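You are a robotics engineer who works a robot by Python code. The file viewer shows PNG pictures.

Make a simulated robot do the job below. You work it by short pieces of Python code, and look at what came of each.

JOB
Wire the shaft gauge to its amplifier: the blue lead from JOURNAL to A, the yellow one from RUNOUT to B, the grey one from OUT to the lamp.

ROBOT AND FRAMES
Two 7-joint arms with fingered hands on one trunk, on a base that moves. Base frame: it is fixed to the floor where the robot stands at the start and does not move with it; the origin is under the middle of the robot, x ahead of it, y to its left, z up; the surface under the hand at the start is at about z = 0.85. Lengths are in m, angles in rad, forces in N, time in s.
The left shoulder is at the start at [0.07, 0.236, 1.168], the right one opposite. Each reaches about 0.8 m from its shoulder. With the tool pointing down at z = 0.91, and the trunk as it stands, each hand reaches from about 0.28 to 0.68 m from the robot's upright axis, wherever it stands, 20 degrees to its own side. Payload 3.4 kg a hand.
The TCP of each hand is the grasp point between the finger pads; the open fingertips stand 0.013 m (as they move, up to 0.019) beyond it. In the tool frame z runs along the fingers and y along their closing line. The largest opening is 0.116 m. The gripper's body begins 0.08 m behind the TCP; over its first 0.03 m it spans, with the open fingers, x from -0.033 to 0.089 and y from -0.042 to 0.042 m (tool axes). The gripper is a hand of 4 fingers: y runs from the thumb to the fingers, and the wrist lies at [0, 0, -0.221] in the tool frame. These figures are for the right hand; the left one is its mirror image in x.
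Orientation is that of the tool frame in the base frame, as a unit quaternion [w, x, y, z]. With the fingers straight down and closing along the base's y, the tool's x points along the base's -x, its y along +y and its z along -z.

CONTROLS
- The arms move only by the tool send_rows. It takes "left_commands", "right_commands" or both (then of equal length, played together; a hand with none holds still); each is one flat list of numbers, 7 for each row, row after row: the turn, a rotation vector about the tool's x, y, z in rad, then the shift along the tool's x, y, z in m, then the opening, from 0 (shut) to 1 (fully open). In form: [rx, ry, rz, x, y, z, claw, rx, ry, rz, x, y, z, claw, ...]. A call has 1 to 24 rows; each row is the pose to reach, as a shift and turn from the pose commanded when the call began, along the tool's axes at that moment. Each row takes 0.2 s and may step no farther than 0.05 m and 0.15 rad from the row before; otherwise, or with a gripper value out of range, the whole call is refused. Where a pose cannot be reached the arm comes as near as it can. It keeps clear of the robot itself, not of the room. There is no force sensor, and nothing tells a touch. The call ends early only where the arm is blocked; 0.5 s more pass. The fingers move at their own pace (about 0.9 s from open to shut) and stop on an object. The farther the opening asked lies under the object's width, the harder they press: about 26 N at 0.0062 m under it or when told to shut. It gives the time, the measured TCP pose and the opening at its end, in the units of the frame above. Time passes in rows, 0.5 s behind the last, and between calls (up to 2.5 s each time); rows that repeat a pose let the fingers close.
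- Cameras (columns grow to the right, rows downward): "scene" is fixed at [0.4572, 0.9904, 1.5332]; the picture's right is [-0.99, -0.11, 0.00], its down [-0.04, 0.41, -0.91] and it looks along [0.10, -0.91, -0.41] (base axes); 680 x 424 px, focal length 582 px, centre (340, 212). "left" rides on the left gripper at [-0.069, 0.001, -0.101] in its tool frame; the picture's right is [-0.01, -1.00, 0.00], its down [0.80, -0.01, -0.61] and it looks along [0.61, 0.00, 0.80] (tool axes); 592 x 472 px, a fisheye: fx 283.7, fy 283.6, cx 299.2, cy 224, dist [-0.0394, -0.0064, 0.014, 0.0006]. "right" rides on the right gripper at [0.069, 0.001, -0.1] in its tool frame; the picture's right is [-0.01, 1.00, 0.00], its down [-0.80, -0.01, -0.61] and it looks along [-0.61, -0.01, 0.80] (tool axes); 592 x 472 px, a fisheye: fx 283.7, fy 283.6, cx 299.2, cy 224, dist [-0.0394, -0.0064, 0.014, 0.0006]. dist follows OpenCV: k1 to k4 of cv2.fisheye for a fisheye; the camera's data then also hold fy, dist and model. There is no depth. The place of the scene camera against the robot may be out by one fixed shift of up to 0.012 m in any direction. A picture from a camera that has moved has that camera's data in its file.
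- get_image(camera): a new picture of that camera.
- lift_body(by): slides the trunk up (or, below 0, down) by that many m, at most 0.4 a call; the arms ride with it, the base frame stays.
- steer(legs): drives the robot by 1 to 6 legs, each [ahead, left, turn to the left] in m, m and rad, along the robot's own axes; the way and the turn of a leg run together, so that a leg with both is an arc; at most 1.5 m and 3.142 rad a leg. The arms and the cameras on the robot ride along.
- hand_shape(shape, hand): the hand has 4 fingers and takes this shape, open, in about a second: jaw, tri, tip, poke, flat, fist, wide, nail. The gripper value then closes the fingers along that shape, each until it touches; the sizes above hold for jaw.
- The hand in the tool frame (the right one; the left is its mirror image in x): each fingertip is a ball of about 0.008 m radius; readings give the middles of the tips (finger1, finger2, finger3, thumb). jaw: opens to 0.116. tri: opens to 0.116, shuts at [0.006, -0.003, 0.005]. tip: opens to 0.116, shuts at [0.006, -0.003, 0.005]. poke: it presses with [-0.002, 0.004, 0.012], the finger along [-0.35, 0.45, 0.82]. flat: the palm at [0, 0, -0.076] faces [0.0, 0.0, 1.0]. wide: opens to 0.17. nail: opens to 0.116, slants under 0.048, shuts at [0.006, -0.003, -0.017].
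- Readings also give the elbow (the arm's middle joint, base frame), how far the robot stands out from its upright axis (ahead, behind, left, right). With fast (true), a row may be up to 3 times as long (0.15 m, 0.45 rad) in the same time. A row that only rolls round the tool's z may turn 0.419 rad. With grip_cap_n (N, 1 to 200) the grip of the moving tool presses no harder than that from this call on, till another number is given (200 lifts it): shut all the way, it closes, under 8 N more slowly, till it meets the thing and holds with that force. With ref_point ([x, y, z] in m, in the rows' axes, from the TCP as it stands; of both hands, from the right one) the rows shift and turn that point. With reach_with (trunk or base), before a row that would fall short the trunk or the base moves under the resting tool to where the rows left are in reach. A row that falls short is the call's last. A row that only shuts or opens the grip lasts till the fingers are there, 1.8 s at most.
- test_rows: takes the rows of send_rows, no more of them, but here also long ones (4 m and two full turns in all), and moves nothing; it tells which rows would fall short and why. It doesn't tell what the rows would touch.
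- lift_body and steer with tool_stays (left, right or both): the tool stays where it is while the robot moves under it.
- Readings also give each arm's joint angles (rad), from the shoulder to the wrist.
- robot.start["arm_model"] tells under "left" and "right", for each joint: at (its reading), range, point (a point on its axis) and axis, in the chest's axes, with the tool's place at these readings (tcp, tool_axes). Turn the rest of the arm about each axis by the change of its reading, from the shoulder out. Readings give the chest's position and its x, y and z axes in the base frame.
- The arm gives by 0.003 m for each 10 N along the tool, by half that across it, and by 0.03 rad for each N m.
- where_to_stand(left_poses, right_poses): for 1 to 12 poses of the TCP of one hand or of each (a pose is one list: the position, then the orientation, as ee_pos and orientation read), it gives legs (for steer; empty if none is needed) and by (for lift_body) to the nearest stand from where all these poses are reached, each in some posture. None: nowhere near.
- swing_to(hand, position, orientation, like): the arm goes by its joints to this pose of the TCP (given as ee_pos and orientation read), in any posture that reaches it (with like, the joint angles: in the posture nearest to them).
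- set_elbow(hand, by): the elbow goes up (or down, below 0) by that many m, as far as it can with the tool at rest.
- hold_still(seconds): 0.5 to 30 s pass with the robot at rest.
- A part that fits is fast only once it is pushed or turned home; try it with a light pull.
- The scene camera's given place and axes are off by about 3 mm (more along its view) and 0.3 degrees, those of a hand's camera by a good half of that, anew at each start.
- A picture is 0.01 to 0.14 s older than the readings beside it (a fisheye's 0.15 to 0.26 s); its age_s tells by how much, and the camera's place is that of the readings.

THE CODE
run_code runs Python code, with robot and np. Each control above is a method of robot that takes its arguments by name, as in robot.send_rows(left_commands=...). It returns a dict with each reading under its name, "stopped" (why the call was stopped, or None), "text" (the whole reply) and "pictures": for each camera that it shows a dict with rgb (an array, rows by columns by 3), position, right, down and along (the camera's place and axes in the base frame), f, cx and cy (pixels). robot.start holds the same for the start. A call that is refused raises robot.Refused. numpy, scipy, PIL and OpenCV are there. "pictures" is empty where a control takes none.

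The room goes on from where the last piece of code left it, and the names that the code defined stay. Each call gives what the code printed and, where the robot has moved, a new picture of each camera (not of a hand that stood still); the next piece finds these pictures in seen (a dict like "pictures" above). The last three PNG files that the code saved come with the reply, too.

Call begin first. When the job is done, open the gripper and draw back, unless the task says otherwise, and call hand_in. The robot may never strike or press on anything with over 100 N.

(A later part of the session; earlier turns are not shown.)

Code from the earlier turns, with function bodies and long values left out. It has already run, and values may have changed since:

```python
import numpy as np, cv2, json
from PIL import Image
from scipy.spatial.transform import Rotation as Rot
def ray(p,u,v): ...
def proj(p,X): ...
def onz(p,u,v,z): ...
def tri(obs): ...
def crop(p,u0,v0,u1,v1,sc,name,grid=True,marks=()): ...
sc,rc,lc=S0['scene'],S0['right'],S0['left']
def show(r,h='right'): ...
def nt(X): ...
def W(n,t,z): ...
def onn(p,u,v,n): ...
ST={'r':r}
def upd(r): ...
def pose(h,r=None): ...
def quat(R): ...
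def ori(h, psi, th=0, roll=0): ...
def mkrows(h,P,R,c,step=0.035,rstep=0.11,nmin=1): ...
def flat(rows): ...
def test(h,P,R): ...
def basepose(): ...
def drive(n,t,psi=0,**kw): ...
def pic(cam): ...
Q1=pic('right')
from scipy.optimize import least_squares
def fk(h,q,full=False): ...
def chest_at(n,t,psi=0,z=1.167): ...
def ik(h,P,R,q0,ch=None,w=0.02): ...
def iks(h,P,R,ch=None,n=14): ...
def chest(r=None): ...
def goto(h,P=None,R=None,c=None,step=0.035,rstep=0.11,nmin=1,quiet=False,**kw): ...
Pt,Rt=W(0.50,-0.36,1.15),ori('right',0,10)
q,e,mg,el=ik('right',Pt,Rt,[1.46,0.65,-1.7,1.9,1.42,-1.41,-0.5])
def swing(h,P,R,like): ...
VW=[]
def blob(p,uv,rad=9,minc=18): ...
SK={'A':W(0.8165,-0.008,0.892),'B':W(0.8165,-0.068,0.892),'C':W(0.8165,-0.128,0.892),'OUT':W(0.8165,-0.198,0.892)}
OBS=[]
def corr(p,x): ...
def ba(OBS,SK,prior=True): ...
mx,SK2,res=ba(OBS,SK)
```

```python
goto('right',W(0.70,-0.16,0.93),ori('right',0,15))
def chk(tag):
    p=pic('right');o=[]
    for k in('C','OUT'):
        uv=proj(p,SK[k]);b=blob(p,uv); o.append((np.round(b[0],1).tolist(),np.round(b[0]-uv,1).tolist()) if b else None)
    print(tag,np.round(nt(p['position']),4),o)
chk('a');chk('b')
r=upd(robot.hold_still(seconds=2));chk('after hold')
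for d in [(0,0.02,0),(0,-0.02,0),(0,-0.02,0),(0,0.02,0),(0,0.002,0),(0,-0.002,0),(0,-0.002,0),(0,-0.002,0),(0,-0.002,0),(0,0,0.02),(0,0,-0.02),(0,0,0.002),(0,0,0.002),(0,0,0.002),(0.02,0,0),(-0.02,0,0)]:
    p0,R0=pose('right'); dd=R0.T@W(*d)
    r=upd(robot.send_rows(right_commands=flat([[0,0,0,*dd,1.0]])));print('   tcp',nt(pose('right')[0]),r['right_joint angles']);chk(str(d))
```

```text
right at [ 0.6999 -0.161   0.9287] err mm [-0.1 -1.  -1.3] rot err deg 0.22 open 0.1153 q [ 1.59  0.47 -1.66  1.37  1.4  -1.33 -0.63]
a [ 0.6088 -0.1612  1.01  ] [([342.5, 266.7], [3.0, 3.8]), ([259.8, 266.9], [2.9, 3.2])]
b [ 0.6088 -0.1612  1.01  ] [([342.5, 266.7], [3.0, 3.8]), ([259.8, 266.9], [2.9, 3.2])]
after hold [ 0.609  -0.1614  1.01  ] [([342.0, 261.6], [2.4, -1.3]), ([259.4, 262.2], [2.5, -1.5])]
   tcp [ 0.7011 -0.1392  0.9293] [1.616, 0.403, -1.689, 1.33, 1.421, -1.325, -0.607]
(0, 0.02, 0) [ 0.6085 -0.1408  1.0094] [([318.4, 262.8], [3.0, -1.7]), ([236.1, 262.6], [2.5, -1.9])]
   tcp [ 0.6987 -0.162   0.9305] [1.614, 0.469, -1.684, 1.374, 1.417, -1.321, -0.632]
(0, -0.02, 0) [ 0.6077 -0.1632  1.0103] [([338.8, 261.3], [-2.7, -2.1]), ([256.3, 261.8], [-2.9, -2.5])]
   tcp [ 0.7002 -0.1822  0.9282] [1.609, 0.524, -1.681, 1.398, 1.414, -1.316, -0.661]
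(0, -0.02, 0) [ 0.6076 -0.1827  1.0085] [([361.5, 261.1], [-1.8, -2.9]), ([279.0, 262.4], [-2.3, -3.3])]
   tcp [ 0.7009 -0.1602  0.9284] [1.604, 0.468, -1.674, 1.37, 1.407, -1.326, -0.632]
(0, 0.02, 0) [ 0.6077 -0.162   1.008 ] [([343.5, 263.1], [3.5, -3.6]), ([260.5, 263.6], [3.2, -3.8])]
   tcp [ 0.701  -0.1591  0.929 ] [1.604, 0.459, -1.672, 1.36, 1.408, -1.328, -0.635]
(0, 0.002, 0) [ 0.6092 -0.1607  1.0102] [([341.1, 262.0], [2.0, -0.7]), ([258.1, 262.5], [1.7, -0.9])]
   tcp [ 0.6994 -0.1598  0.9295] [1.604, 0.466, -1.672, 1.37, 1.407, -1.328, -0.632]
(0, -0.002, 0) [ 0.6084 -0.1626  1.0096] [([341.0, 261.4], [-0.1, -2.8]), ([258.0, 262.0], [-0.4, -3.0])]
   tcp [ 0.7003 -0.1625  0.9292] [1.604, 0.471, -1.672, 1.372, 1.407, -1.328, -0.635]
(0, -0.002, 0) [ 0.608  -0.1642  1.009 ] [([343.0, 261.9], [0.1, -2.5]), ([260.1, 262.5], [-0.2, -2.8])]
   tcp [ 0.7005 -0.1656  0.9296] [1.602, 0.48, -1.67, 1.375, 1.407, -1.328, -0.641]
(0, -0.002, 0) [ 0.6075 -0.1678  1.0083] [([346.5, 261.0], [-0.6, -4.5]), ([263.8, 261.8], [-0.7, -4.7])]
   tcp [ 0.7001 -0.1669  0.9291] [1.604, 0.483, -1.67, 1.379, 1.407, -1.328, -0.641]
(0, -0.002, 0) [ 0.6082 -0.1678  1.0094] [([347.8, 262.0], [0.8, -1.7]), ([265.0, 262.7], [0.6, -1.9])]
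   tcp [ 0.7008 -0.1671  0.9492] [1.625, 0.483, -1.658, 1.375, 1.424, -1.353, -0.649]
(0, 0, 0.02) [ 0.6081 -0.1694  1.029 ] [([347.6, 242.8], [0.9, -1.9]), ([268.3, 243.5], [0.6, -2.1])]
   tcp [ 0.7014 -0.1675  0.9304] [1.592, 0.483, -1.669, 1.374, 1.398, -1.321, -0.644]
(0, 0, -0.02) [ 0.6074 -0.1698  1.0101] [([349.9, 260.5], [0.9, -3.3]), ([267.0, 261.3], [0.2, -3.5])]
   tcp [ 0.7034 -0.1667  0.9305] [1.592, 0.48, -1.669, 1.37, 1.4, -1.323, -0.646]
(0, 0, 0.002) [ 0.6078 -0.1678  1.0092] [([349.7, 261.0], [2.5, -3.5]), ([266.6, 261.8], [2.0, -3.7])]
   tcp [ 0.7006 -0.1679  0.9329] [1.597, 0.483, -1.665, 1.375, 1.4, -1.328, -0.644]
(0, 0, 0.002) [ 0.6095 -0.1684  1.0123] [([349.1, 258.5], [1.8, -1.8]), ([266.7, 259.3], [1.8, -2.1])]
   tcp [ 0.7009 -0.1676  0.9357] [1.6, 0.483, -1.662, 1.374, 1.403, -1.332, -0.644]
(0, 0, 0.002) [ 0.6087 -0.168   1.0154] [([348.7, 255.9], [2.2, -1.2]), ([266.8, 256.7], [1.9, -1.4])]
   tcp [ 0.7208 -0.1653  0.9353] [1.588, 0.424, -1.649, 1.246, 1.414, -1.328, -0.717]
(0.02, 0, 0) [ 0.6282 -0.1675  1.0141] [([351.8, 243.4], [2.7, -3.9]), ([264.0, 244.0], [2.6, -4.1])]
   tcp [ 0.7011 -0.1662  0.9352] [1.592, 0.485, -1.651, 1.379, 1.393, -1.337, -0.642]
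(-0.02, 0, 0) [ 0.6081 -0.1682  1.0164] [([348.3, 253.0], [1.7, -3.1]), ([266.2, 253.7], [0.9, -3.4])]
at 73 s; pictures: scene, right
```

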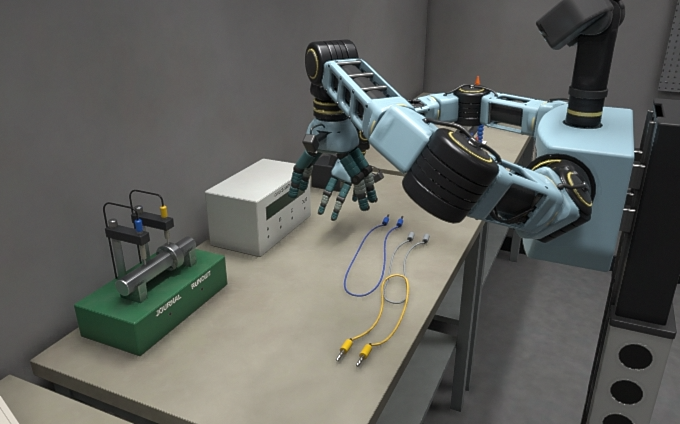

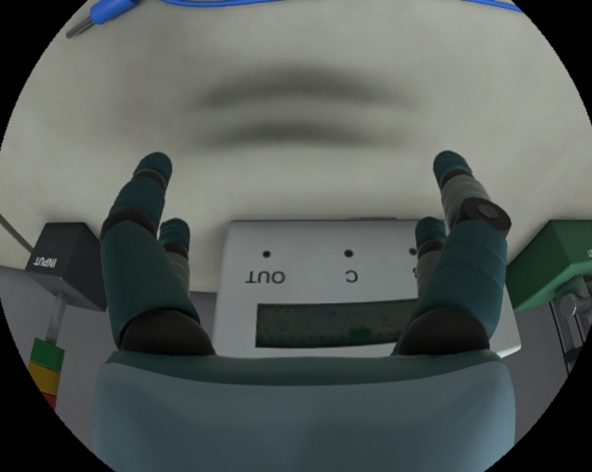

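```python
def rest(t=1.0): return upd(robot.hold_still(seconds=t))
for d in [(0,0.02,0),(0,-0.02,0),(0,-0.02,0),(0,0.02,0),(0,0.001,0),(0,-0.001,0),(0,-0.001,0),(0,-0.001,0),(0,-0.001,0),(0,0,0.02),(0,0,-0.02),(0,0,0.001),(0,0,0.001),(0,0,0.001),(0.02,0,0),(-0.02,0,0)]:
    p0,R0=pose('right'); dd=R0.T@W(*d)
    r=upd(robot.send_rows(right_commands=flat([[0,0,0,*dd,1.0]])));r=rest();print('   tcp',nt(pose('right')[0]),end=' ');chk(str(d))
```

```text
tcp [ 0.7015 -0.1461  0.9352] (0, 0.02, 0) [ 0.6082 -0.1481  1.0145] [([324.7, 255.7], [1.0, -4.3]), ([243.1, 255.8], [0.8, -4.4])]
   tcp [ 0.7016 -0.166   0.9358] (0, -0.02, 0) [ 0.6095 -0.1676  1.0157] [([347.7, 254.5], [1.4, -2.2]), ([265.7, 255.3], [1.2, -2.5])]
   tcp [ 0.7014 -0.1862  0.9349] (0, -0.02, 0) [ 0.6087 -0.1887  1.015 ] [([370.5, 255.1], [0.2, -2.8]), ([289.6, 256.3], [0.1, -3.1])]
   tcp [ 0.6993 -0.1667  0.9358] (0, 0.02, 0) [ 0.6079 -0.1673  1.0156] [([348.1, 255.7], [2.5, -2.4]), ([266.6, 256.4], [2.4, -2.5])]
   tcp [ 0.7014 -0.166   0.9348] (0, 0.001, 0) [ 0.6078 -0.1671  1.0155] [([347.5, 254.6], [1.9, -3.3]), ([265.7, 255.3], [1.5, -3.5])]
   tcp [ 0.7005 -0.1667  0.9354] (0, -0.001, 0) [ 0.6083 -0.1693  1.0139] [([348.8, 255.4], [0.3, -4.0]), ([266.9, 256.1], [0.2, -4.4])]
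   tcp [ 0.701  -0.1668  0.9358] (0, -0.001, 0) [ 0.6091 -0.1688  1.0127] [([349.5, 255.5], [2.2, -4.5]), ([267.7, 256.2], [2.6, -4.8])]
   tcp [ 0.7009 -0.1689  0.9363] (0, -0.001, 0) [ 0.6077 -0.1699  1.0155] [([350.6, 255.2], [2.4, -2.7]), ([269.0, 256.0], [2.0, -2.9])]
   tcp [ 0.7    -0.1693  0.9351] (0, -0.001, 0) [ 0.6089 -0.1707  1.0143] [([351.8, 255.7], [1.9, -2.8]), ([270.3, 256.5], [2.3, -2.9])]
   tcp [ 0.6997 -0.1683  0.9554] (0, 0, 0.02) [ 0.6064 -0.1711  1.0356] [([348.1, 237.4], [0.5, -2.8]), ([270.5, 238.0], [0.4, -3.1])]
   tcp [ 0.6995 -0.1685  0.9348] (0, 0, -0.02) [ 0.6077 -0.1707  1.0149] [([351.1, 256.1], [1.8, -3.1]), ([269.7, 256.9], [1.9, -3.4])]
   tcp [ 0.7008 -0.1674  0.9367] (0, 0, 0.001) [ 0.6067 -0.1706  1.0161] [([350.8, 254.5], [1.3, -3.9]), ([269.5, 255.2], [1.0, -4.1])]
   tcp [ 0.7001 -0.1683  0.937 ] (0, 0, 0.001) [ 0.6093 -0.1708  1.0163] [([351.6, 253.7], [2.1, -2.7]), ([270.2, 254.4], [2.3, -2.9])]
   tcp [ 0.7009 -0.1701  0.9386] (0, 0, 0.001) [ 0.6072 -0.1709  1.0187] [([351.4, 252.7], [1.5, -2.9]), ([270.5, 253.4], [1.1, -3.1])]
   tcp [ 0.7198 -0.1685  0.9391] (0.02, 0, 0) [ 0.6274 -0.1705  1.018 ] [([354.6, 239.3], [2.0, -3.8]), ([268.2, 240.0], [2.1, -4.0])]
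   tcp [ 0.6992 -0.1695  0.9389] (-0.02, 0, 0) [ 0.6059 -0.1699  1.0196] [([350.6, 252.1], [3.0, -2.9]), ([269.9, 252.9], [2.4, -3.1])]
at 100 s; pictures: scene, right
```

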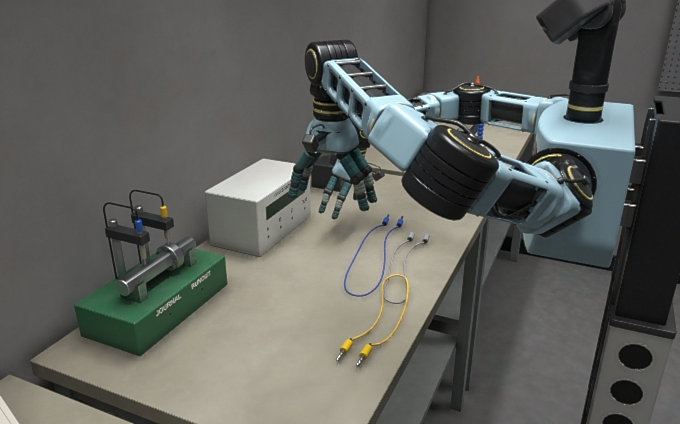

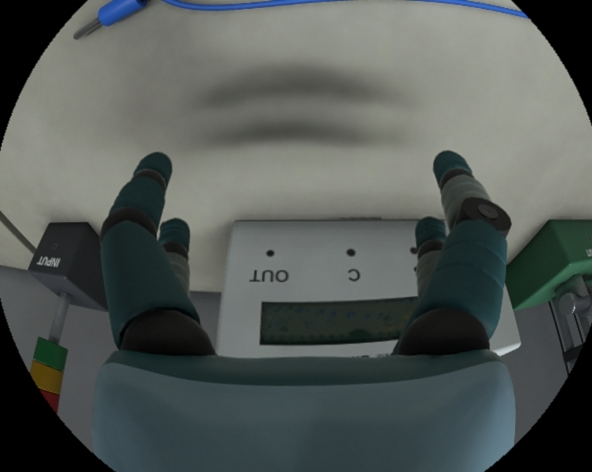

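```python
MX={'right':np.zeros(6),'left':np.zeros(6)}
def rawpic(cam):
    p=robot.get_image(camera=cam)['pictures'][cam]
    if cam!='scene': p['tcp'],p['R']=pose(cam)
    return p
def pic(cam,wait=True):
    if wait: rest(1.0)
    p=rawpic(cam)
    return corr(p,MX[cam]) if cam!='scene' else p
VW=[]
for (n,t,z,psi,th) in [(0.73,-0.20,0.93,0,25),(0.755,-0.16,0.895,0,25),(0.745,-0.10,0.90,0,30),(0.745,-0.04,0.90,0,25),(0.72,-0.07,0.92,25,20),(0.72,-0.17,0.92,30,20),(0.70,-0.13,0.99,0,35),(0.72,-0.10,0.93,-30,25),(0.70,-0.17,0.90,0,0),(0.70,-0.13,0.96,0,5),(0.62,-0.13,0.96,0,30)]:
    goto('right',W(n,t,z),ori('right',psi,th),quiet=True)
    VW.append(pic('right'))
OBS=[]
for i,p in enumerate(VW):
    for k,X in SK.items():
        uv=proj(p,X)+[1.7,-3]; b=blob(p,uv)
        if b and np.linalg.norm(b[0]-uv)<5: OBS.append((p,k,b[0])); print(i,k,np.round(b[0],1),np.round(b[0]-uv,1),'dia mm',round(b[1]/283.7*np.linalg.norm(X-p['position'])*1000,1))
mx,SK2,res=ba(OBS,SK);print(np.round(res,1).tolist())
print(ST['r']['chest position'])
```

```text
0 C [393.6 218.6] [2.  0.3] dia mm 6.9
0 OUT [305.6 218.7] [ 1.9 -0.1] dia mm 6.0
1 C [355.4 249.3] [2.1 0.5] dia mm 7.0
1 OUT [244.7 249.8] [2.  0.3] dia mm 6.2
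2 B [350.3 238. ] [-0.7 -0.6] dia mm 7.2
2 C [262.3 238.5] [-0.8 -0.7] dia mm 7.1
3 A [354.6 247.8] [ 0.1 -1.3] dia mm 7.1
3 B [264.8 248.3] [-0.4 -1.6] dia mm 7.1
4 A [319.8 259.7] [-0.1 -0.1] dia mm 6.6
4 B [250.2 245.4] [ 0.3 -0.6] dia mm 6.9
4 OUT [ 91.4 206.7] [ 0.3 -1. ] dia mm 6.0
5 A [394.4 278.5] [-0.9 -0. ] dia mm 5.6
5 B [350.  268.6] [-0.6 -0.6] dia mm 6.0
5 C [291.2 254.4] [-0.3 -1.2] dia mm 6.6
5 OUT [205.8 231.9] [-0.1 -1.7] dia mm 6.1
6 A [421.8 157.5] [0.2 1. ] dia mm 6.3
6 B [366.2 154.1] [0.6 0.7] dia mm 6.5
6 C [304.2 152.7] [0.8 0.4] dia mm 6.6
6 OUT [231.9 154.3] [0.7 0.1] dia mm 5.8
7 B [405.5 206. ] [ 0.4 -0.1] dia mm 6.9
7 C [333.  225.1] [ 0.4 -0.2] dia mm 6.7
7 OUT [262.4 243.2] [-0.2  0.1] dia mm 5.4
8 C [360.3 326.8] [0.7 1.6] dia mm 6.8
8 OUT [267.2 327.8] [0.4 1.4] dia mm 6.0
9 B [371.2 260. ] [0.1 1.2] dia mm 6.3
9 C [305.2 261. ] [0.2 1. ] dia mm 6.4
9 OUT [228.  260.4] [-0.1  0.9] dia mm 5.4
10 A [402.2 225. ] [0.1 0.5] dia mm 6.6
10 B [354.8 225.5] [0.2 0.3] dia mm 6.8
10 C [303.7 226. ] [0.2 0.1] dia mm 6.9
10 OUT [244.  226.4] [-0.  0.] dia mm 5.9
mount [-0.0019 -0.0028 -0.0045 -0.0017  0.0007  0.0021] [0.0019 0.002  0.0018 0.0008 0.0012 0.0006] rms px 0.5378141932248244
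A [ 0.818  -0.0085  0.8892] [0.0013 0.0008 0.0014]
B [ 0.8172 -0.0689  0.8898] [0.0008 0.0008 0.0013]
C [ 0.816  -0.1286  0.8908] [0.0007 0.0008 0.0013]
OUT [ 0.8167 -0.198   0.8906] [0.0008 0.0008 0.0013]
[[-0.8, 0.1], [-0.6, 0.0], [-0.8, -0.7], [-0.9, -0.9], [0.9, -0.3], [1.0, 0.2], [0.4, 0.2], [0.4, 0.4], [-0.3, -0.3], [-0.8, -0.3], [-0.7, 0.1], [0.1, 0.5], [0.2, 0.7], [1.0, 1.3], [0.6, 1.3], [-0.1, -0.6], [-0.4, -0.7], [-0.2, -0.5], [0.0, -0.3], [0.2, 0.1], [0.1, 0.5], [0.9, 0.2], [-0.2, -0.5], [0.2, -0.4], [-0.4, -0.3], [-0.0, -0.5], [0.4, -0.3], [-0.3, 0.2], [-0.5, 0.3], [-0.2, 0.6], [0.2, 0.5]]
[0.0832, -0.0805, 1.1733]
at 124 s; pictures: scene, right
```

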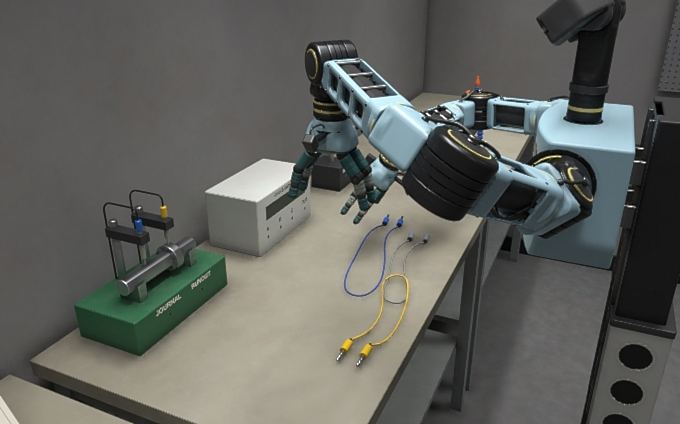

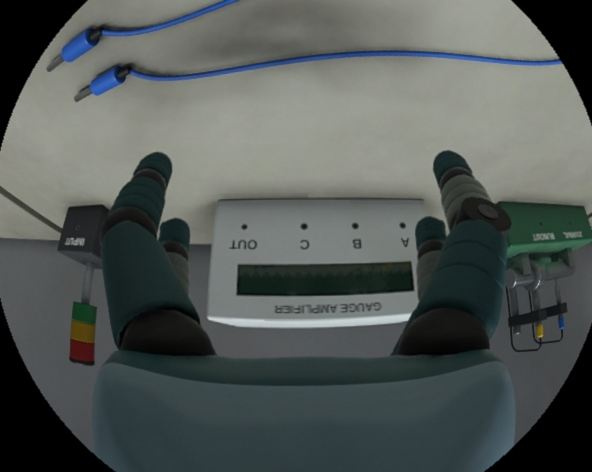

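```python
def mount(ps):
    pos=np.array([p['R'].T@(p['position']-p['tcp']) for p in ps]); Ms=Rot.from_matrix([p['R'].T@np.column_stack([p['right'],p['down'],p['along']]) for p in ps])
    print(pos.mean(0),pos.std(0),np.degrees((Ms*Ms.mean().inv()).as_rotvec().std(0))); return pos.mean(0),Ms.mean().as_matrix()
mp,mM=mount(VW);print(mM.T)
TC0={'right':dict(position=mp,right=mM[:,0],down=mM[:,1],along=mM[:,2],f=283.7,fy=283.6,cx=299.2,cy=224.,dist=VW[0]['dist'],model='fisheye')}
def sphere_pts(p,C,rad,n=40):
    d=C-p['position'];D=np.linalg.norm(d);d=d/D;a=np.cross(d,[0.3,0.5,0.8]);a/=np.linalg.norm(a);b=np.cross(d,a)
    s_=rad/D;c_=np.sqrt(1-s_*s_)
    return np.array([proj(p,p['position']+d*c_+s_*(a*np.cos(t)+b*np.sin(t))) for t in np.linspace(0,2*np.pi,n)])
def overlay(rgb,box,sc,name,curves=(),marks=(),gain=1.0):
    u0,v0,u1,v1=box
    a=np.clip(255*(rgb[v0:v1,u0:u1]/255.)**(1/gain),0,255).astype(np.uint8)
    a=cv2.resize(a,None,fx=sc,fy=sc,interpolation=cv2.INTER_CUBIC).copy()
    st=10 if (u1-u0)<=160 else (20 if (u1-u0)<=340 else 50)
    for u in range((u0//st+1)*st,u1,st):
        x=int((u-u0+.5)*sc); cv2.line(a,(x,0),(x,8),(255,0,0),1); cv2.putText(a,str(u),(x-12,20),0,0.38,(255,0,0),1)
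    for v in range((v0//st+1)*st,v1,st):
        y=int((v-v0+.5)*sc); cv2.line(a,(0,y),(8,y),(255,0,0),1); cv2.putText(a,str(v),(10,y+4),0,0.38,(255,0,0),1)
    for c,col in curves:
        pts=np.round(((np.array(c)-[u0,v0]+.5)*sc-.5)*16).astype(np.int32); cv2.polylines(a,[pts],False,col,1,cv2.LINE_AA,4)
    for m in marks:
        cv2.drawMarker(a,(int(round((m[0]-u0+.5)*sc)),int(round((m[1]-v0+.5)*sc))),(255,0,255),cv2.MARKER_CROSS,14,1)
    if name: Image.fromarray(a).save(name)
    return a
tips=[np.array([x,y,0.0048]) for x in(0.019,-0.019) for y in(0.0658,-0.0658)]
cv=[(sphere_pts(TC0['right'],t,0.008),(255,0,0)) for t in tips]+[(sphere_pts(corr(TC0['right'],mx),t,0.008),(255,255,0)) for t in tips]
a=overlay(VW[8]['rgb'],(120,140,210,260),6,None,cv,gain=1.5);b=overlay(VW[8]['rgb'],(400,140,490,260),6,None,cv,gain=1.5)
Image.fromarray(np.hstack([a,b])).save('a.png')
```

```text
[ 0.0684 -0.0008 -0.1014] [0.0008 0.0008 0.0009] [0.113  0.1108 0.0597]
[[-0.0084  1.     -0.0008]
 [-0.7947 -0.0071 -0.607 ]
 [-0.607  -0.0045  0.7947]]
at 124 s; pictures: a.png
```

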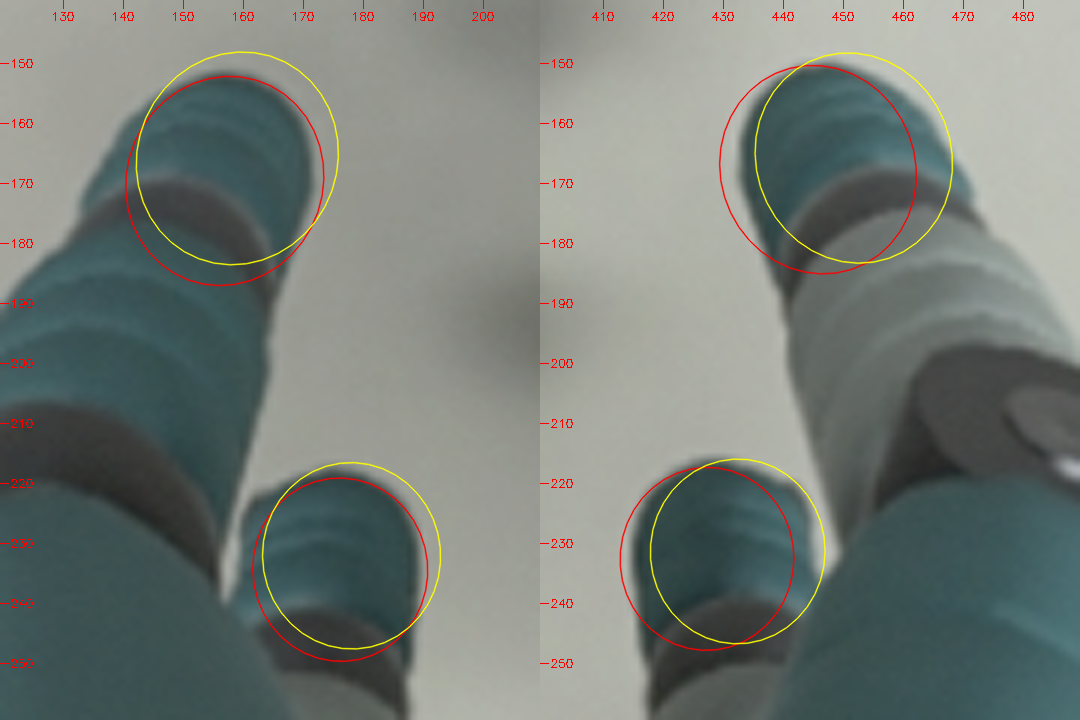

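```python
tipobs=[(np.array([0.019,-0.0658,0.0048]),151.5,171.5),(np.array([0.019,0.0658,0.0048]),150,433),(np.array([-0.019,-0.0658,0.0048]),217.7,189.3),(np.array([-0.019,0.0658,0.0048]),215.7,415.3)]
def ba2(OBS,SK,h,tipobs):
    ks=list(SK)
    def f(x):
        res=[]
        for p,k,uv in OBS:
            res+=list((proj(corr(p,x[:6]),x[7+3*ks.index(k):10+3*ks.index(k)])-uv)/0.8)
        c=corr(TC0[h],x[:6])
        for C,vt,ui in tipobs:
            P=sphere_pts(c,C,x[6],90); res+=[(P[:,1].min()-vt)/0.7,((P[:,0].max() if ui<300 else P[:,0].min())-ui)/0.7]
        return np.r_[res,x[:3]/0.003,x[3:6]/0.002,(x[6]-0.0078)/0.0006]
    sol=least_squares(f,np.r_[np.zeros(6),0.0078,np.concatenate([SK[k] for k in ks])],x_scale=0.001)
    print('mount',sol.x[:7],'tipres',np.round(sol.fun[-15:-7]*.7,1),'rms',np.sqrt(np.mean(sol.fun[:-15]**2))*.8)
    out={k:sol.x[7+3*i:10+3*i] for i,k in enumerate(ks)}
    for k in ks: print(k,nt(out[k]))
    return sol.x[:6],out
mx,SK=ba2(OBS,SK,'right',tipobs);MX['right']=mx
TC={'right':corr(TC0['right'],mx)}
goto('right',W(0.58,-0.25,0.97),ori('right',0,10),quiet=True)
G0=pic('right')
goto('right',W(0.59,-0.26,0.93),ori('right',-81,0))
G1=pic('right')
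crop(G1,200,120,420,320,4,'a.png')
```

```text
mount [-0.0024 -0.0031 -0.0034  0.0001  0.0006  0.0015  0.0074] tipres [-1.1  0.3 -0.5 -0.1  0.3  0.   1.4  0.4] rms 0.604686603762481
A [ 0.8173 -0.0069  0.8895]
B [ 0.8169 -0.0673  0.89  ]
C [ 0.8159 -0.1268  0.8909]
OUT [ 0.8166 -0.1965  0.8905]
right at [ 0.5868 -0.2601  0.9297] err mm [-3.2 -0.1 -0.3] rot err deg 0.17 open 0.1153 q [ 1.42  0.87 -1.44  1.75  1.48 -1.61  0.72]
at 131 s; pictures: scene, right, a.png
```

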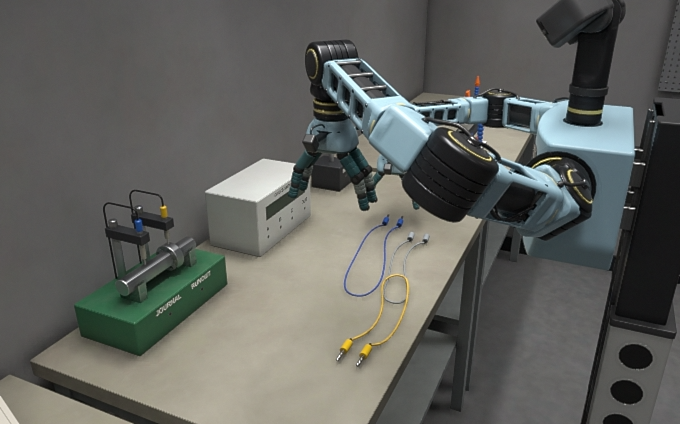

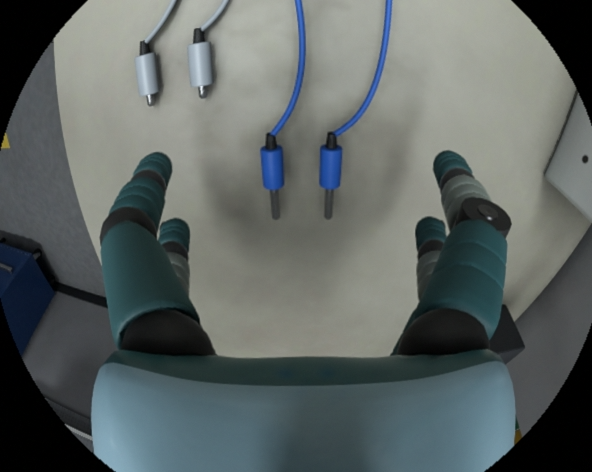

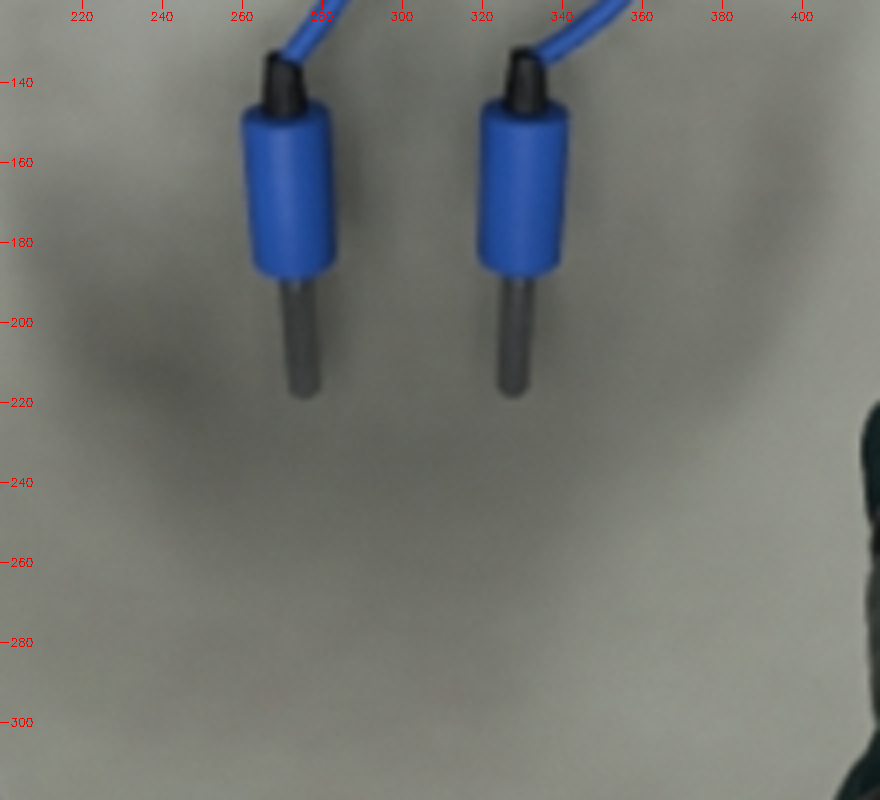

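```python
DIM={'jack':dict(Lp=0.030,rp=0.00318,Lb=0.028,rb=0.007),'dc':dict(Lp=0.010,rp=0.00275,Lb=0.030,rb=0.007)}
def basis(a):
    a=a/np.linalg.norm(a);b=np.cross(a,[0.01,0.02,1.]) if abs(a[2])<0.9 else np.cross(a,[0,1.,0]);b/=np.linalg.norm(b);return a,b,np.cross(a,b)
def cyl_hull(p,A,B,r,n=36):
    a,b,c=basis(B-A);ts=np.linspace(0,2*np.pi,n,endpoint=False)
    pts=np.array([proj(p,A+(B-A)*f+r*(b*np.cos(t)+c*np.sin(t))) for f in(0,1) for t in ts],np.float32)
    h=cv2.convexHull(pts)[:,0];return np.vstack([h,h[:1]])
def plug_curves(p,F,a,kind='jack'):
    d=DIM[kind];a=a/np.linalg.norm(a)
    pin=np.vstack([cyl_hull(p,F,F+a*(d['Lp']-d['rp']),d['rp']),sphere_pts(p,F+a*(d['Lp']-d['rp']),d['rp'])]).astype(np.float32)
    h=cv2.convexHull(pin)[:,0]
    return [(cyl_hull(p,F-a*d['Lb'],F,d['rb']),(255,0,0)),(np.vstack([h,h[:1]]),(255,0,0))]
def colmask(p,col):
    x=p['rgb'].astype(float);R_,G_,B_=x[...,0],x[...,1],x[...,2]
    if col=='blue': return (B_-R_)/(B_+R_+1)
    if col=='yellow': return (R_-B_)/(B_+R_+1)
crop(G0,240,100,400,220,6,'a.png')
pts=[(330,134),(355,118),(378,80),(387,40),(389,0)]
# lead lengths from the first left-camera picture
def plen(p,uv,z=0.852):
    P=np.array([onz(p,u,v,z) for u,v in uv]);return np.linalg.norm(np.diff(P,axis=0),axis=1).sum()
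print('blue',plen(sc,[(384,224),(372,229),(362,241),(352,262),(345,278),(345,290),(352,294.5),(362,295.5),(374,290),(381,279),(384,262),(384.5,242),(388,232),(399,226)]))
print('yellow',plen(sc,[(351,339),(368,331),(378,319),(382,303),(382,288),(386,278),(396,274.5),(405,278),(408,290),(404,310),(396,329),(386,341),(370,344)]))
print('grey',plen(sc,[(409,240),(399,246),(393,256),(389,272),(385,288),(385,298),(395,303),(405,299),(405,283),(404,265),(408,252),(415,245),(424,242)]))
```

```text
blue 0.7926529878394244
yellow 0.5872349999709969
grey 0.6381642012712343
at 131 s; pictures: a.png
```

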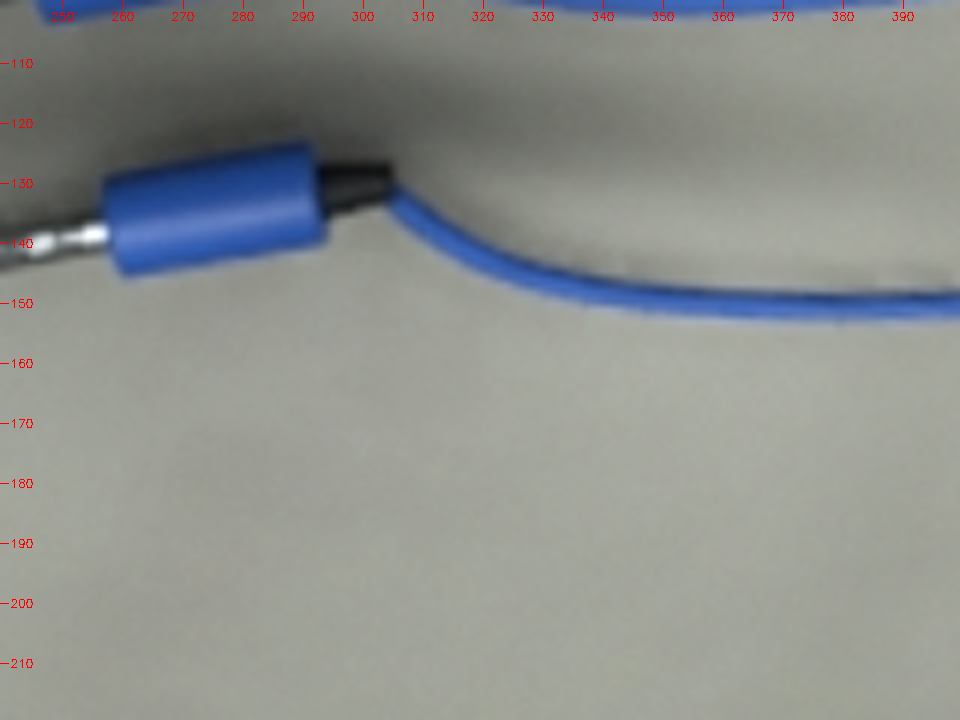

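```python
from scipy.ndimage import map_coordinates,gaussian_filter
def dirv(yaw,pit):
    return W(np.cos(yaw)*np.cos(pit),np.sin(yaw)*np.cos(pit),np.sin(pit))
def feat(p,col):
    x=p['rgb'].astype(float)
    if col=='blue': return (x[...,2]-x[...,0])/60
    if col=='yellow': return (x[...,0]-x[...,2])/100
    if col=='grey': return (x[...,2]-x[...,0])/20
def resample(h,ds=1.5):
    h=np.array(h,float);L=np.r_[0,np.cumsum(np.linalg.norm(np.diff(h,axis=0),axis=1))];ss=np.arange(0,L[-1],ds)
    P=np.c_[np.interp(ss,L,h[:,0]),np.interp(ss,L,h[:,1])]
    tg=np.roll(P,-1,0)-np.roll(P,1,0);tg/=np.linalg.norm(tg,axis=1)[:,None];nr=np.c_[tg[:,1],-tg[:,0]]
    nr*=np.sign(((P-P.mean(0))*nr).sum(1))[:,None];return P,nr
def edges(p,hull,col,rng=4):
    P,nr=resample(hull);f=feat(p,col);ss=np.arange(-rng-2,rng+2.01,0.25);out=[]
    for a,b in zip(P,nr):
        pr=map_coordinates(f,[a[1]+ss*b[1],a[0]+ss*b[0]],order=1)
        g=-(pr[8:]-pr[:-8]);i=np.argmax(g)
        if g[i]>0.25 and 1<i<len(g)-2:
            w=np.clip(g[max(0,i-4):i+5]-0.6*g[i],0,None);s_=(w*ss[4:-4][max(0,i-4):i+5]).sum()/w.sum()
            out.append(a+b*s_)
    return np.array(out)
def projs(p,X):
    d=X-p['position'];x,y,z=d@p['right'],d@p['down'],d@p['along']
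    if p.get('model')=='fisheye':
        r=np.maximum(np.hypot(x,y),1e-9); th=np.arctan2(r,z); k=p['dist']
        td=th*(1+k[0]*th**2+k[1]*th**4+k[2]*th**6+k[3]*th**8)
        return np.c_[p['cx']+p['f']*td*x/r,p['cy']+p['fy']*td*y/r]
    return np.c_[p['cx']+p['f']*x/z,p['cy']+p['f']*y/z]
from scipy.spatial import ConvexHull
def cyl_hull(p,A,B,r,n=48):
    a,b,c=basis(B-A);ts=np.linspace(0,2*np.pi,n,endpoint=False);ring=r*(np.outer(np.cos(ts),b)+np.outer(np.sin(ts),c))
    pts=projs(p,np.vstack([A+ring,B+ring]));h=pts[ConvexHull(pts).vertices];return np.vstack([h,h[:1]])
def sdist(h,E):
    e=np.diff(h,axis=0);nr=np.c_[e[:,1],-e[:,0]];nr/=np.maximum(np.linalg.norm(nr,axis=1),1e-9)[:,None]
    nr*=np.sign(((h[:-1]-h[:-1].mean(0))*nr).sum(1))[:,None]
    return (E@nr.T-(h[:-1]*nr).sum(1)).max(1)
def fitplug(views,F,yaw,pit,col,kind='jack',tips=None,free=False,zfix=None,pitfix=None,extra=None,rngs=(5,3,2)):
    d=DIM[kind];x=np.r_[F,yaw,pit,d['Lb'],d['rb']]
    for rng in rngs:
        a=dirv(x[3],x[4]);E=[edges(p,cyl_hull(p,x[:3]-a*x[5],x[:3],x[6]),col,rng) for p in views]
        def f(x):
            a=dirv(x[3],x[4]);res=[]
            for i,(p,e) in enumerate(zip(views,E)):
                if len(e): res+=list(sdist(cyl_hull(p,x[:3]-a*x[5],x[:3],x[6]),e)*0.5)
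                if tips and tips[i] is not None: res+=list(np.repeat(proj(p,x[:3]+a*(d['Lp']-d['rp']))-tips[i],4)*0.7)
            k=1e2 if free else 1e5
            res+=[(x[5]-d['Lb'])*k,(x[6]-d['rb'])*k]
            if zfix is not None: res+=[(x[2]-zfix)*1e5]
            if pitfix is not None: res+=[(x[4]-pitfix)*1e3]
            if extra: res+=list(extra(x[:3],a))
            return np.array(res)
        sol=least_squares(f,x,loss='soft_l1',f_scale=0.4,x_scale=[.001]*3+[.03,.03,.001,.001]);x=sol.x
    print('F',nt(x[:3]),'yaw %.1f pitch %.1f'%tuple(np.degrees(x[3:5])),'Lb,rb',x[5:],'med res',round(np.median(np.abs(sol.fun))*2,2),[len(e) for e in E])
    return x[:3],dirv(x[3],x[4])
def showplug(views,F,a,kind='jack',name='a.png',sc=6,half=60,marks3=(),gain=1.3):
    ims=[]
    for p in views:
        c=proj(p,F+a*0.0).astype(int);H,Wd=p['rgb'].shape[:2]
        u0=int(np.clip(c[0]-half,0,Wd-2*half));v0=int(np.clip(c[1]-half,0,H-2*half))
        ims.append(overlay(p['rgb'],(u0,v0,u0+2*half,v0+2*half),sc,None,plug_curves(p,F,a,kind),[proj(p,m) for m in marks3],gain))
    Image.fromarray(np.hstack(ims)).save(name)
X,e=tri([(G0,275.5,134.3),(G1,330,167)]);print(nt(X),e)
a0=dirv(np.radians(-81),0)
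Fb1,ab1=fitplug([G0,G1],X+a0*0.014,np.radians(-81),0,'blue',free=True)
showplug([G0,G1],Fb1,ab1)
```

```text
[ 0.6095 -0.273   0.858 ] [[-0.9, 1.0], [-0.8, -1.4]]
F [ 0.6123 -0.2873  0.858 ] yaw -82.4 pitch 8.5 Lb,rb [0.0286 0.0069] med res 0.3 [69, 75]
at 131 s; pictures: a.png
```

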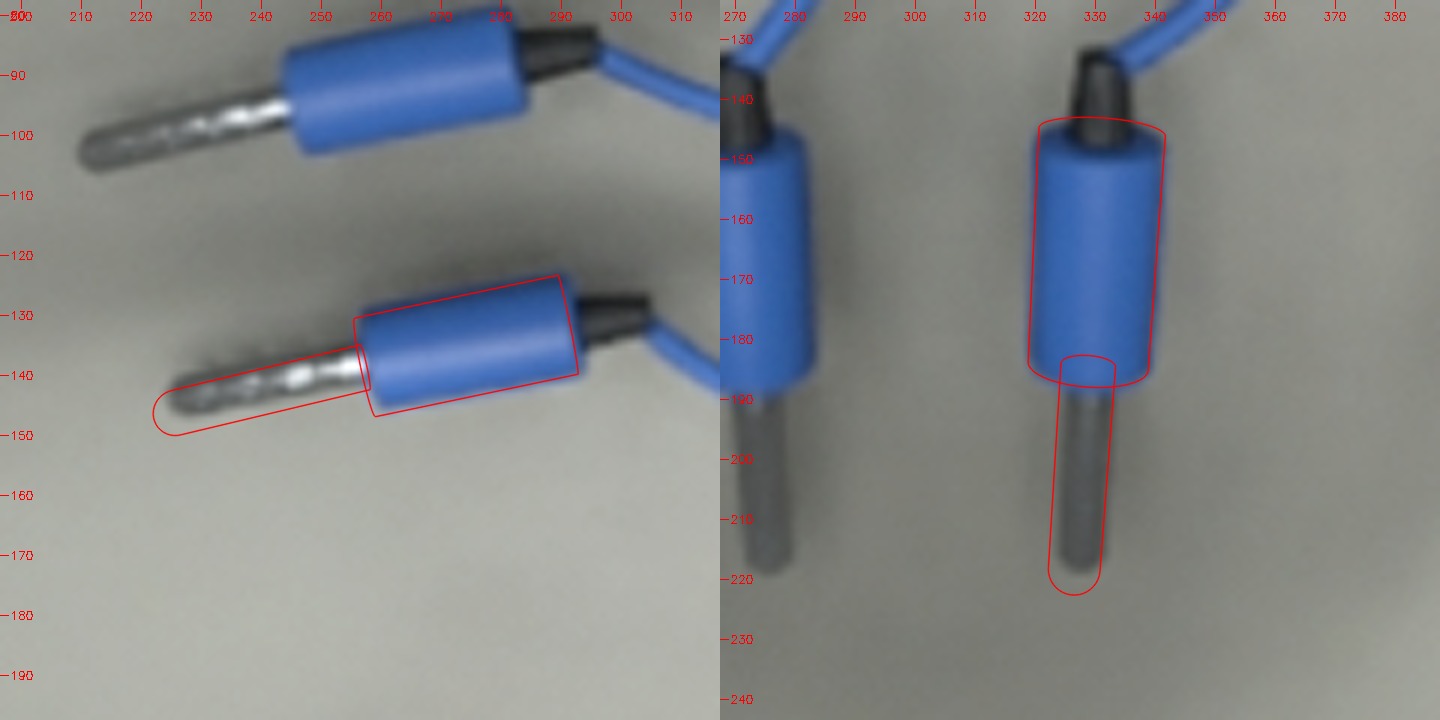

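```python
Fa,aa=fitplug([G0],Fb1,np.radians(-81),0,'blue',free=True,zfix=0.857,pitfix=0)
Fb,ab=fitplug([G1],Fb1,np.radians(-81),0,'blue',free=True,zfix=0.857,pitfix=0)
Fc,ac=fitplug([G1],onz(G1,273,185,0.857),np.radians(-81),0,'blue',free=True,zfix=0.857,pitfix=0)
showplug([G0],Fa,aa,name='a.png');showplug([G1],Fb,ab,name='b.png')
print(nt(onz(G0,224.7,144.3,0.857)),nt(onz(G1,327.7,215,0.857)),nt(onz(G1,275.5,215,0.857)))
```

```text
F [ 0.6118 -0.2859  0.857 ] yaw -80.2 pitch -0.0 Lb,rb [0.0272 0.0069] med res 0.13 [68]
F [ 0.6126 -0.2873  0.857 ] yaw -80.9 pitch 0.0 Lb,rb [0.0237 0.007 ] med res 0.15 [71]
F [ 0.5738 -0.2937  0.857 ] yaw -80.9 pitch 0.0 Lb,rb [0.0237 0.007 ] med res 0.16 [71]
[ 0.6167 -0.3158  0.857 ] [ 0.6171 -0.3139  0.857 ] [ 0.5783 -0.3199  0.857 ]
at 131 s; pictures: a.png, b.png
```

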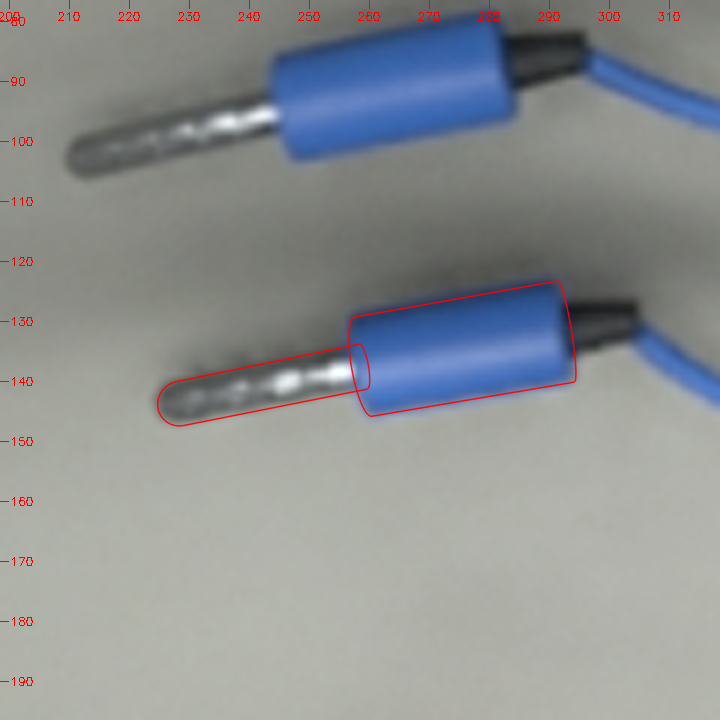

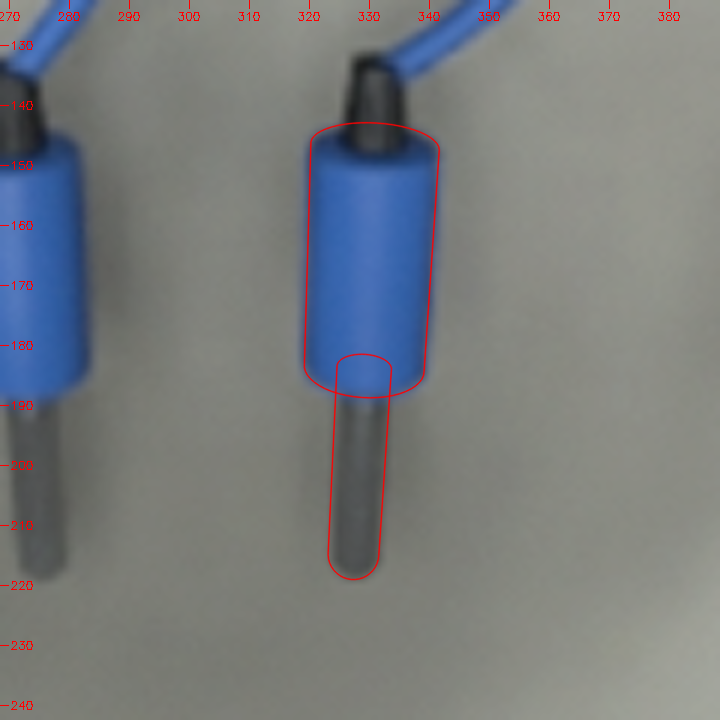

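```python
DIM['jack']['Lb']=0.0275
goto('right',W(0.58,-0.33,0.97),ori('right',-81,0),quiet=True)
goto('left',W(0.60,0.15,1.02),ori('left',-50,20))
VL=[]
for (n,t,z,psi,th) in [(0.70,0.10,0.92,-45,30),(0.73,0.03,0.90,-35,30),(0.745,-0.03,0.90,0,30),(0.70,-0.03,0.99,0,35),(0.70,-0.02,0.92,-25,10),(0.70,-0.04,0.93,0,5),(0.62,-0.02,0.95,-10,30),(0.70,0.05,0.93,15,25),(0.72,0.22,0.92,15,25),(0.75,0.28,0.90,0,28),(0.73,0.35,0.92,-25,25),(0.66,0.30,0.97,0,20),(0.70,0.31,0.91,0,5)]:
    goto('left',W(n,t,z),ori('left',psi,th),quiet=True)
    VL.append(pic('left'))
print(ST['r']['left_joint angles'])
Image.fromarray(np.vstack([np.hstack([VL[i]['rgb'] for i in (0,1,2)]),np.hstack([VL[i]['rgb'] for i in (8,9,10)])])).save('a.png')
a=overlay(VL[5]['rgb'],(120,140,210,260),6,None,gain=1.5);b=overlay(VL[5]['rgb'],(400,140,490,260),6,None,gain=1.5)
Image.fromarray(np.hstack([a,b])).save('b.png')
crop(VL[9],170,130,430,330,4,'c.png')
```

```text
left at [0.5973 0.15   1.0194] err mm [-2.7  0.  -0.6] rot err deg 0.42 open 0.1161 q [ 2.14  1.02 -2.08  1.91 -1.27  1.12  1.48]
[1.719, 0.782, -1.962, 1.098, -1.368, 1.281, 1.847]
at 166 s; pictures: scene, right, left, a.png, b.png, c.png
```

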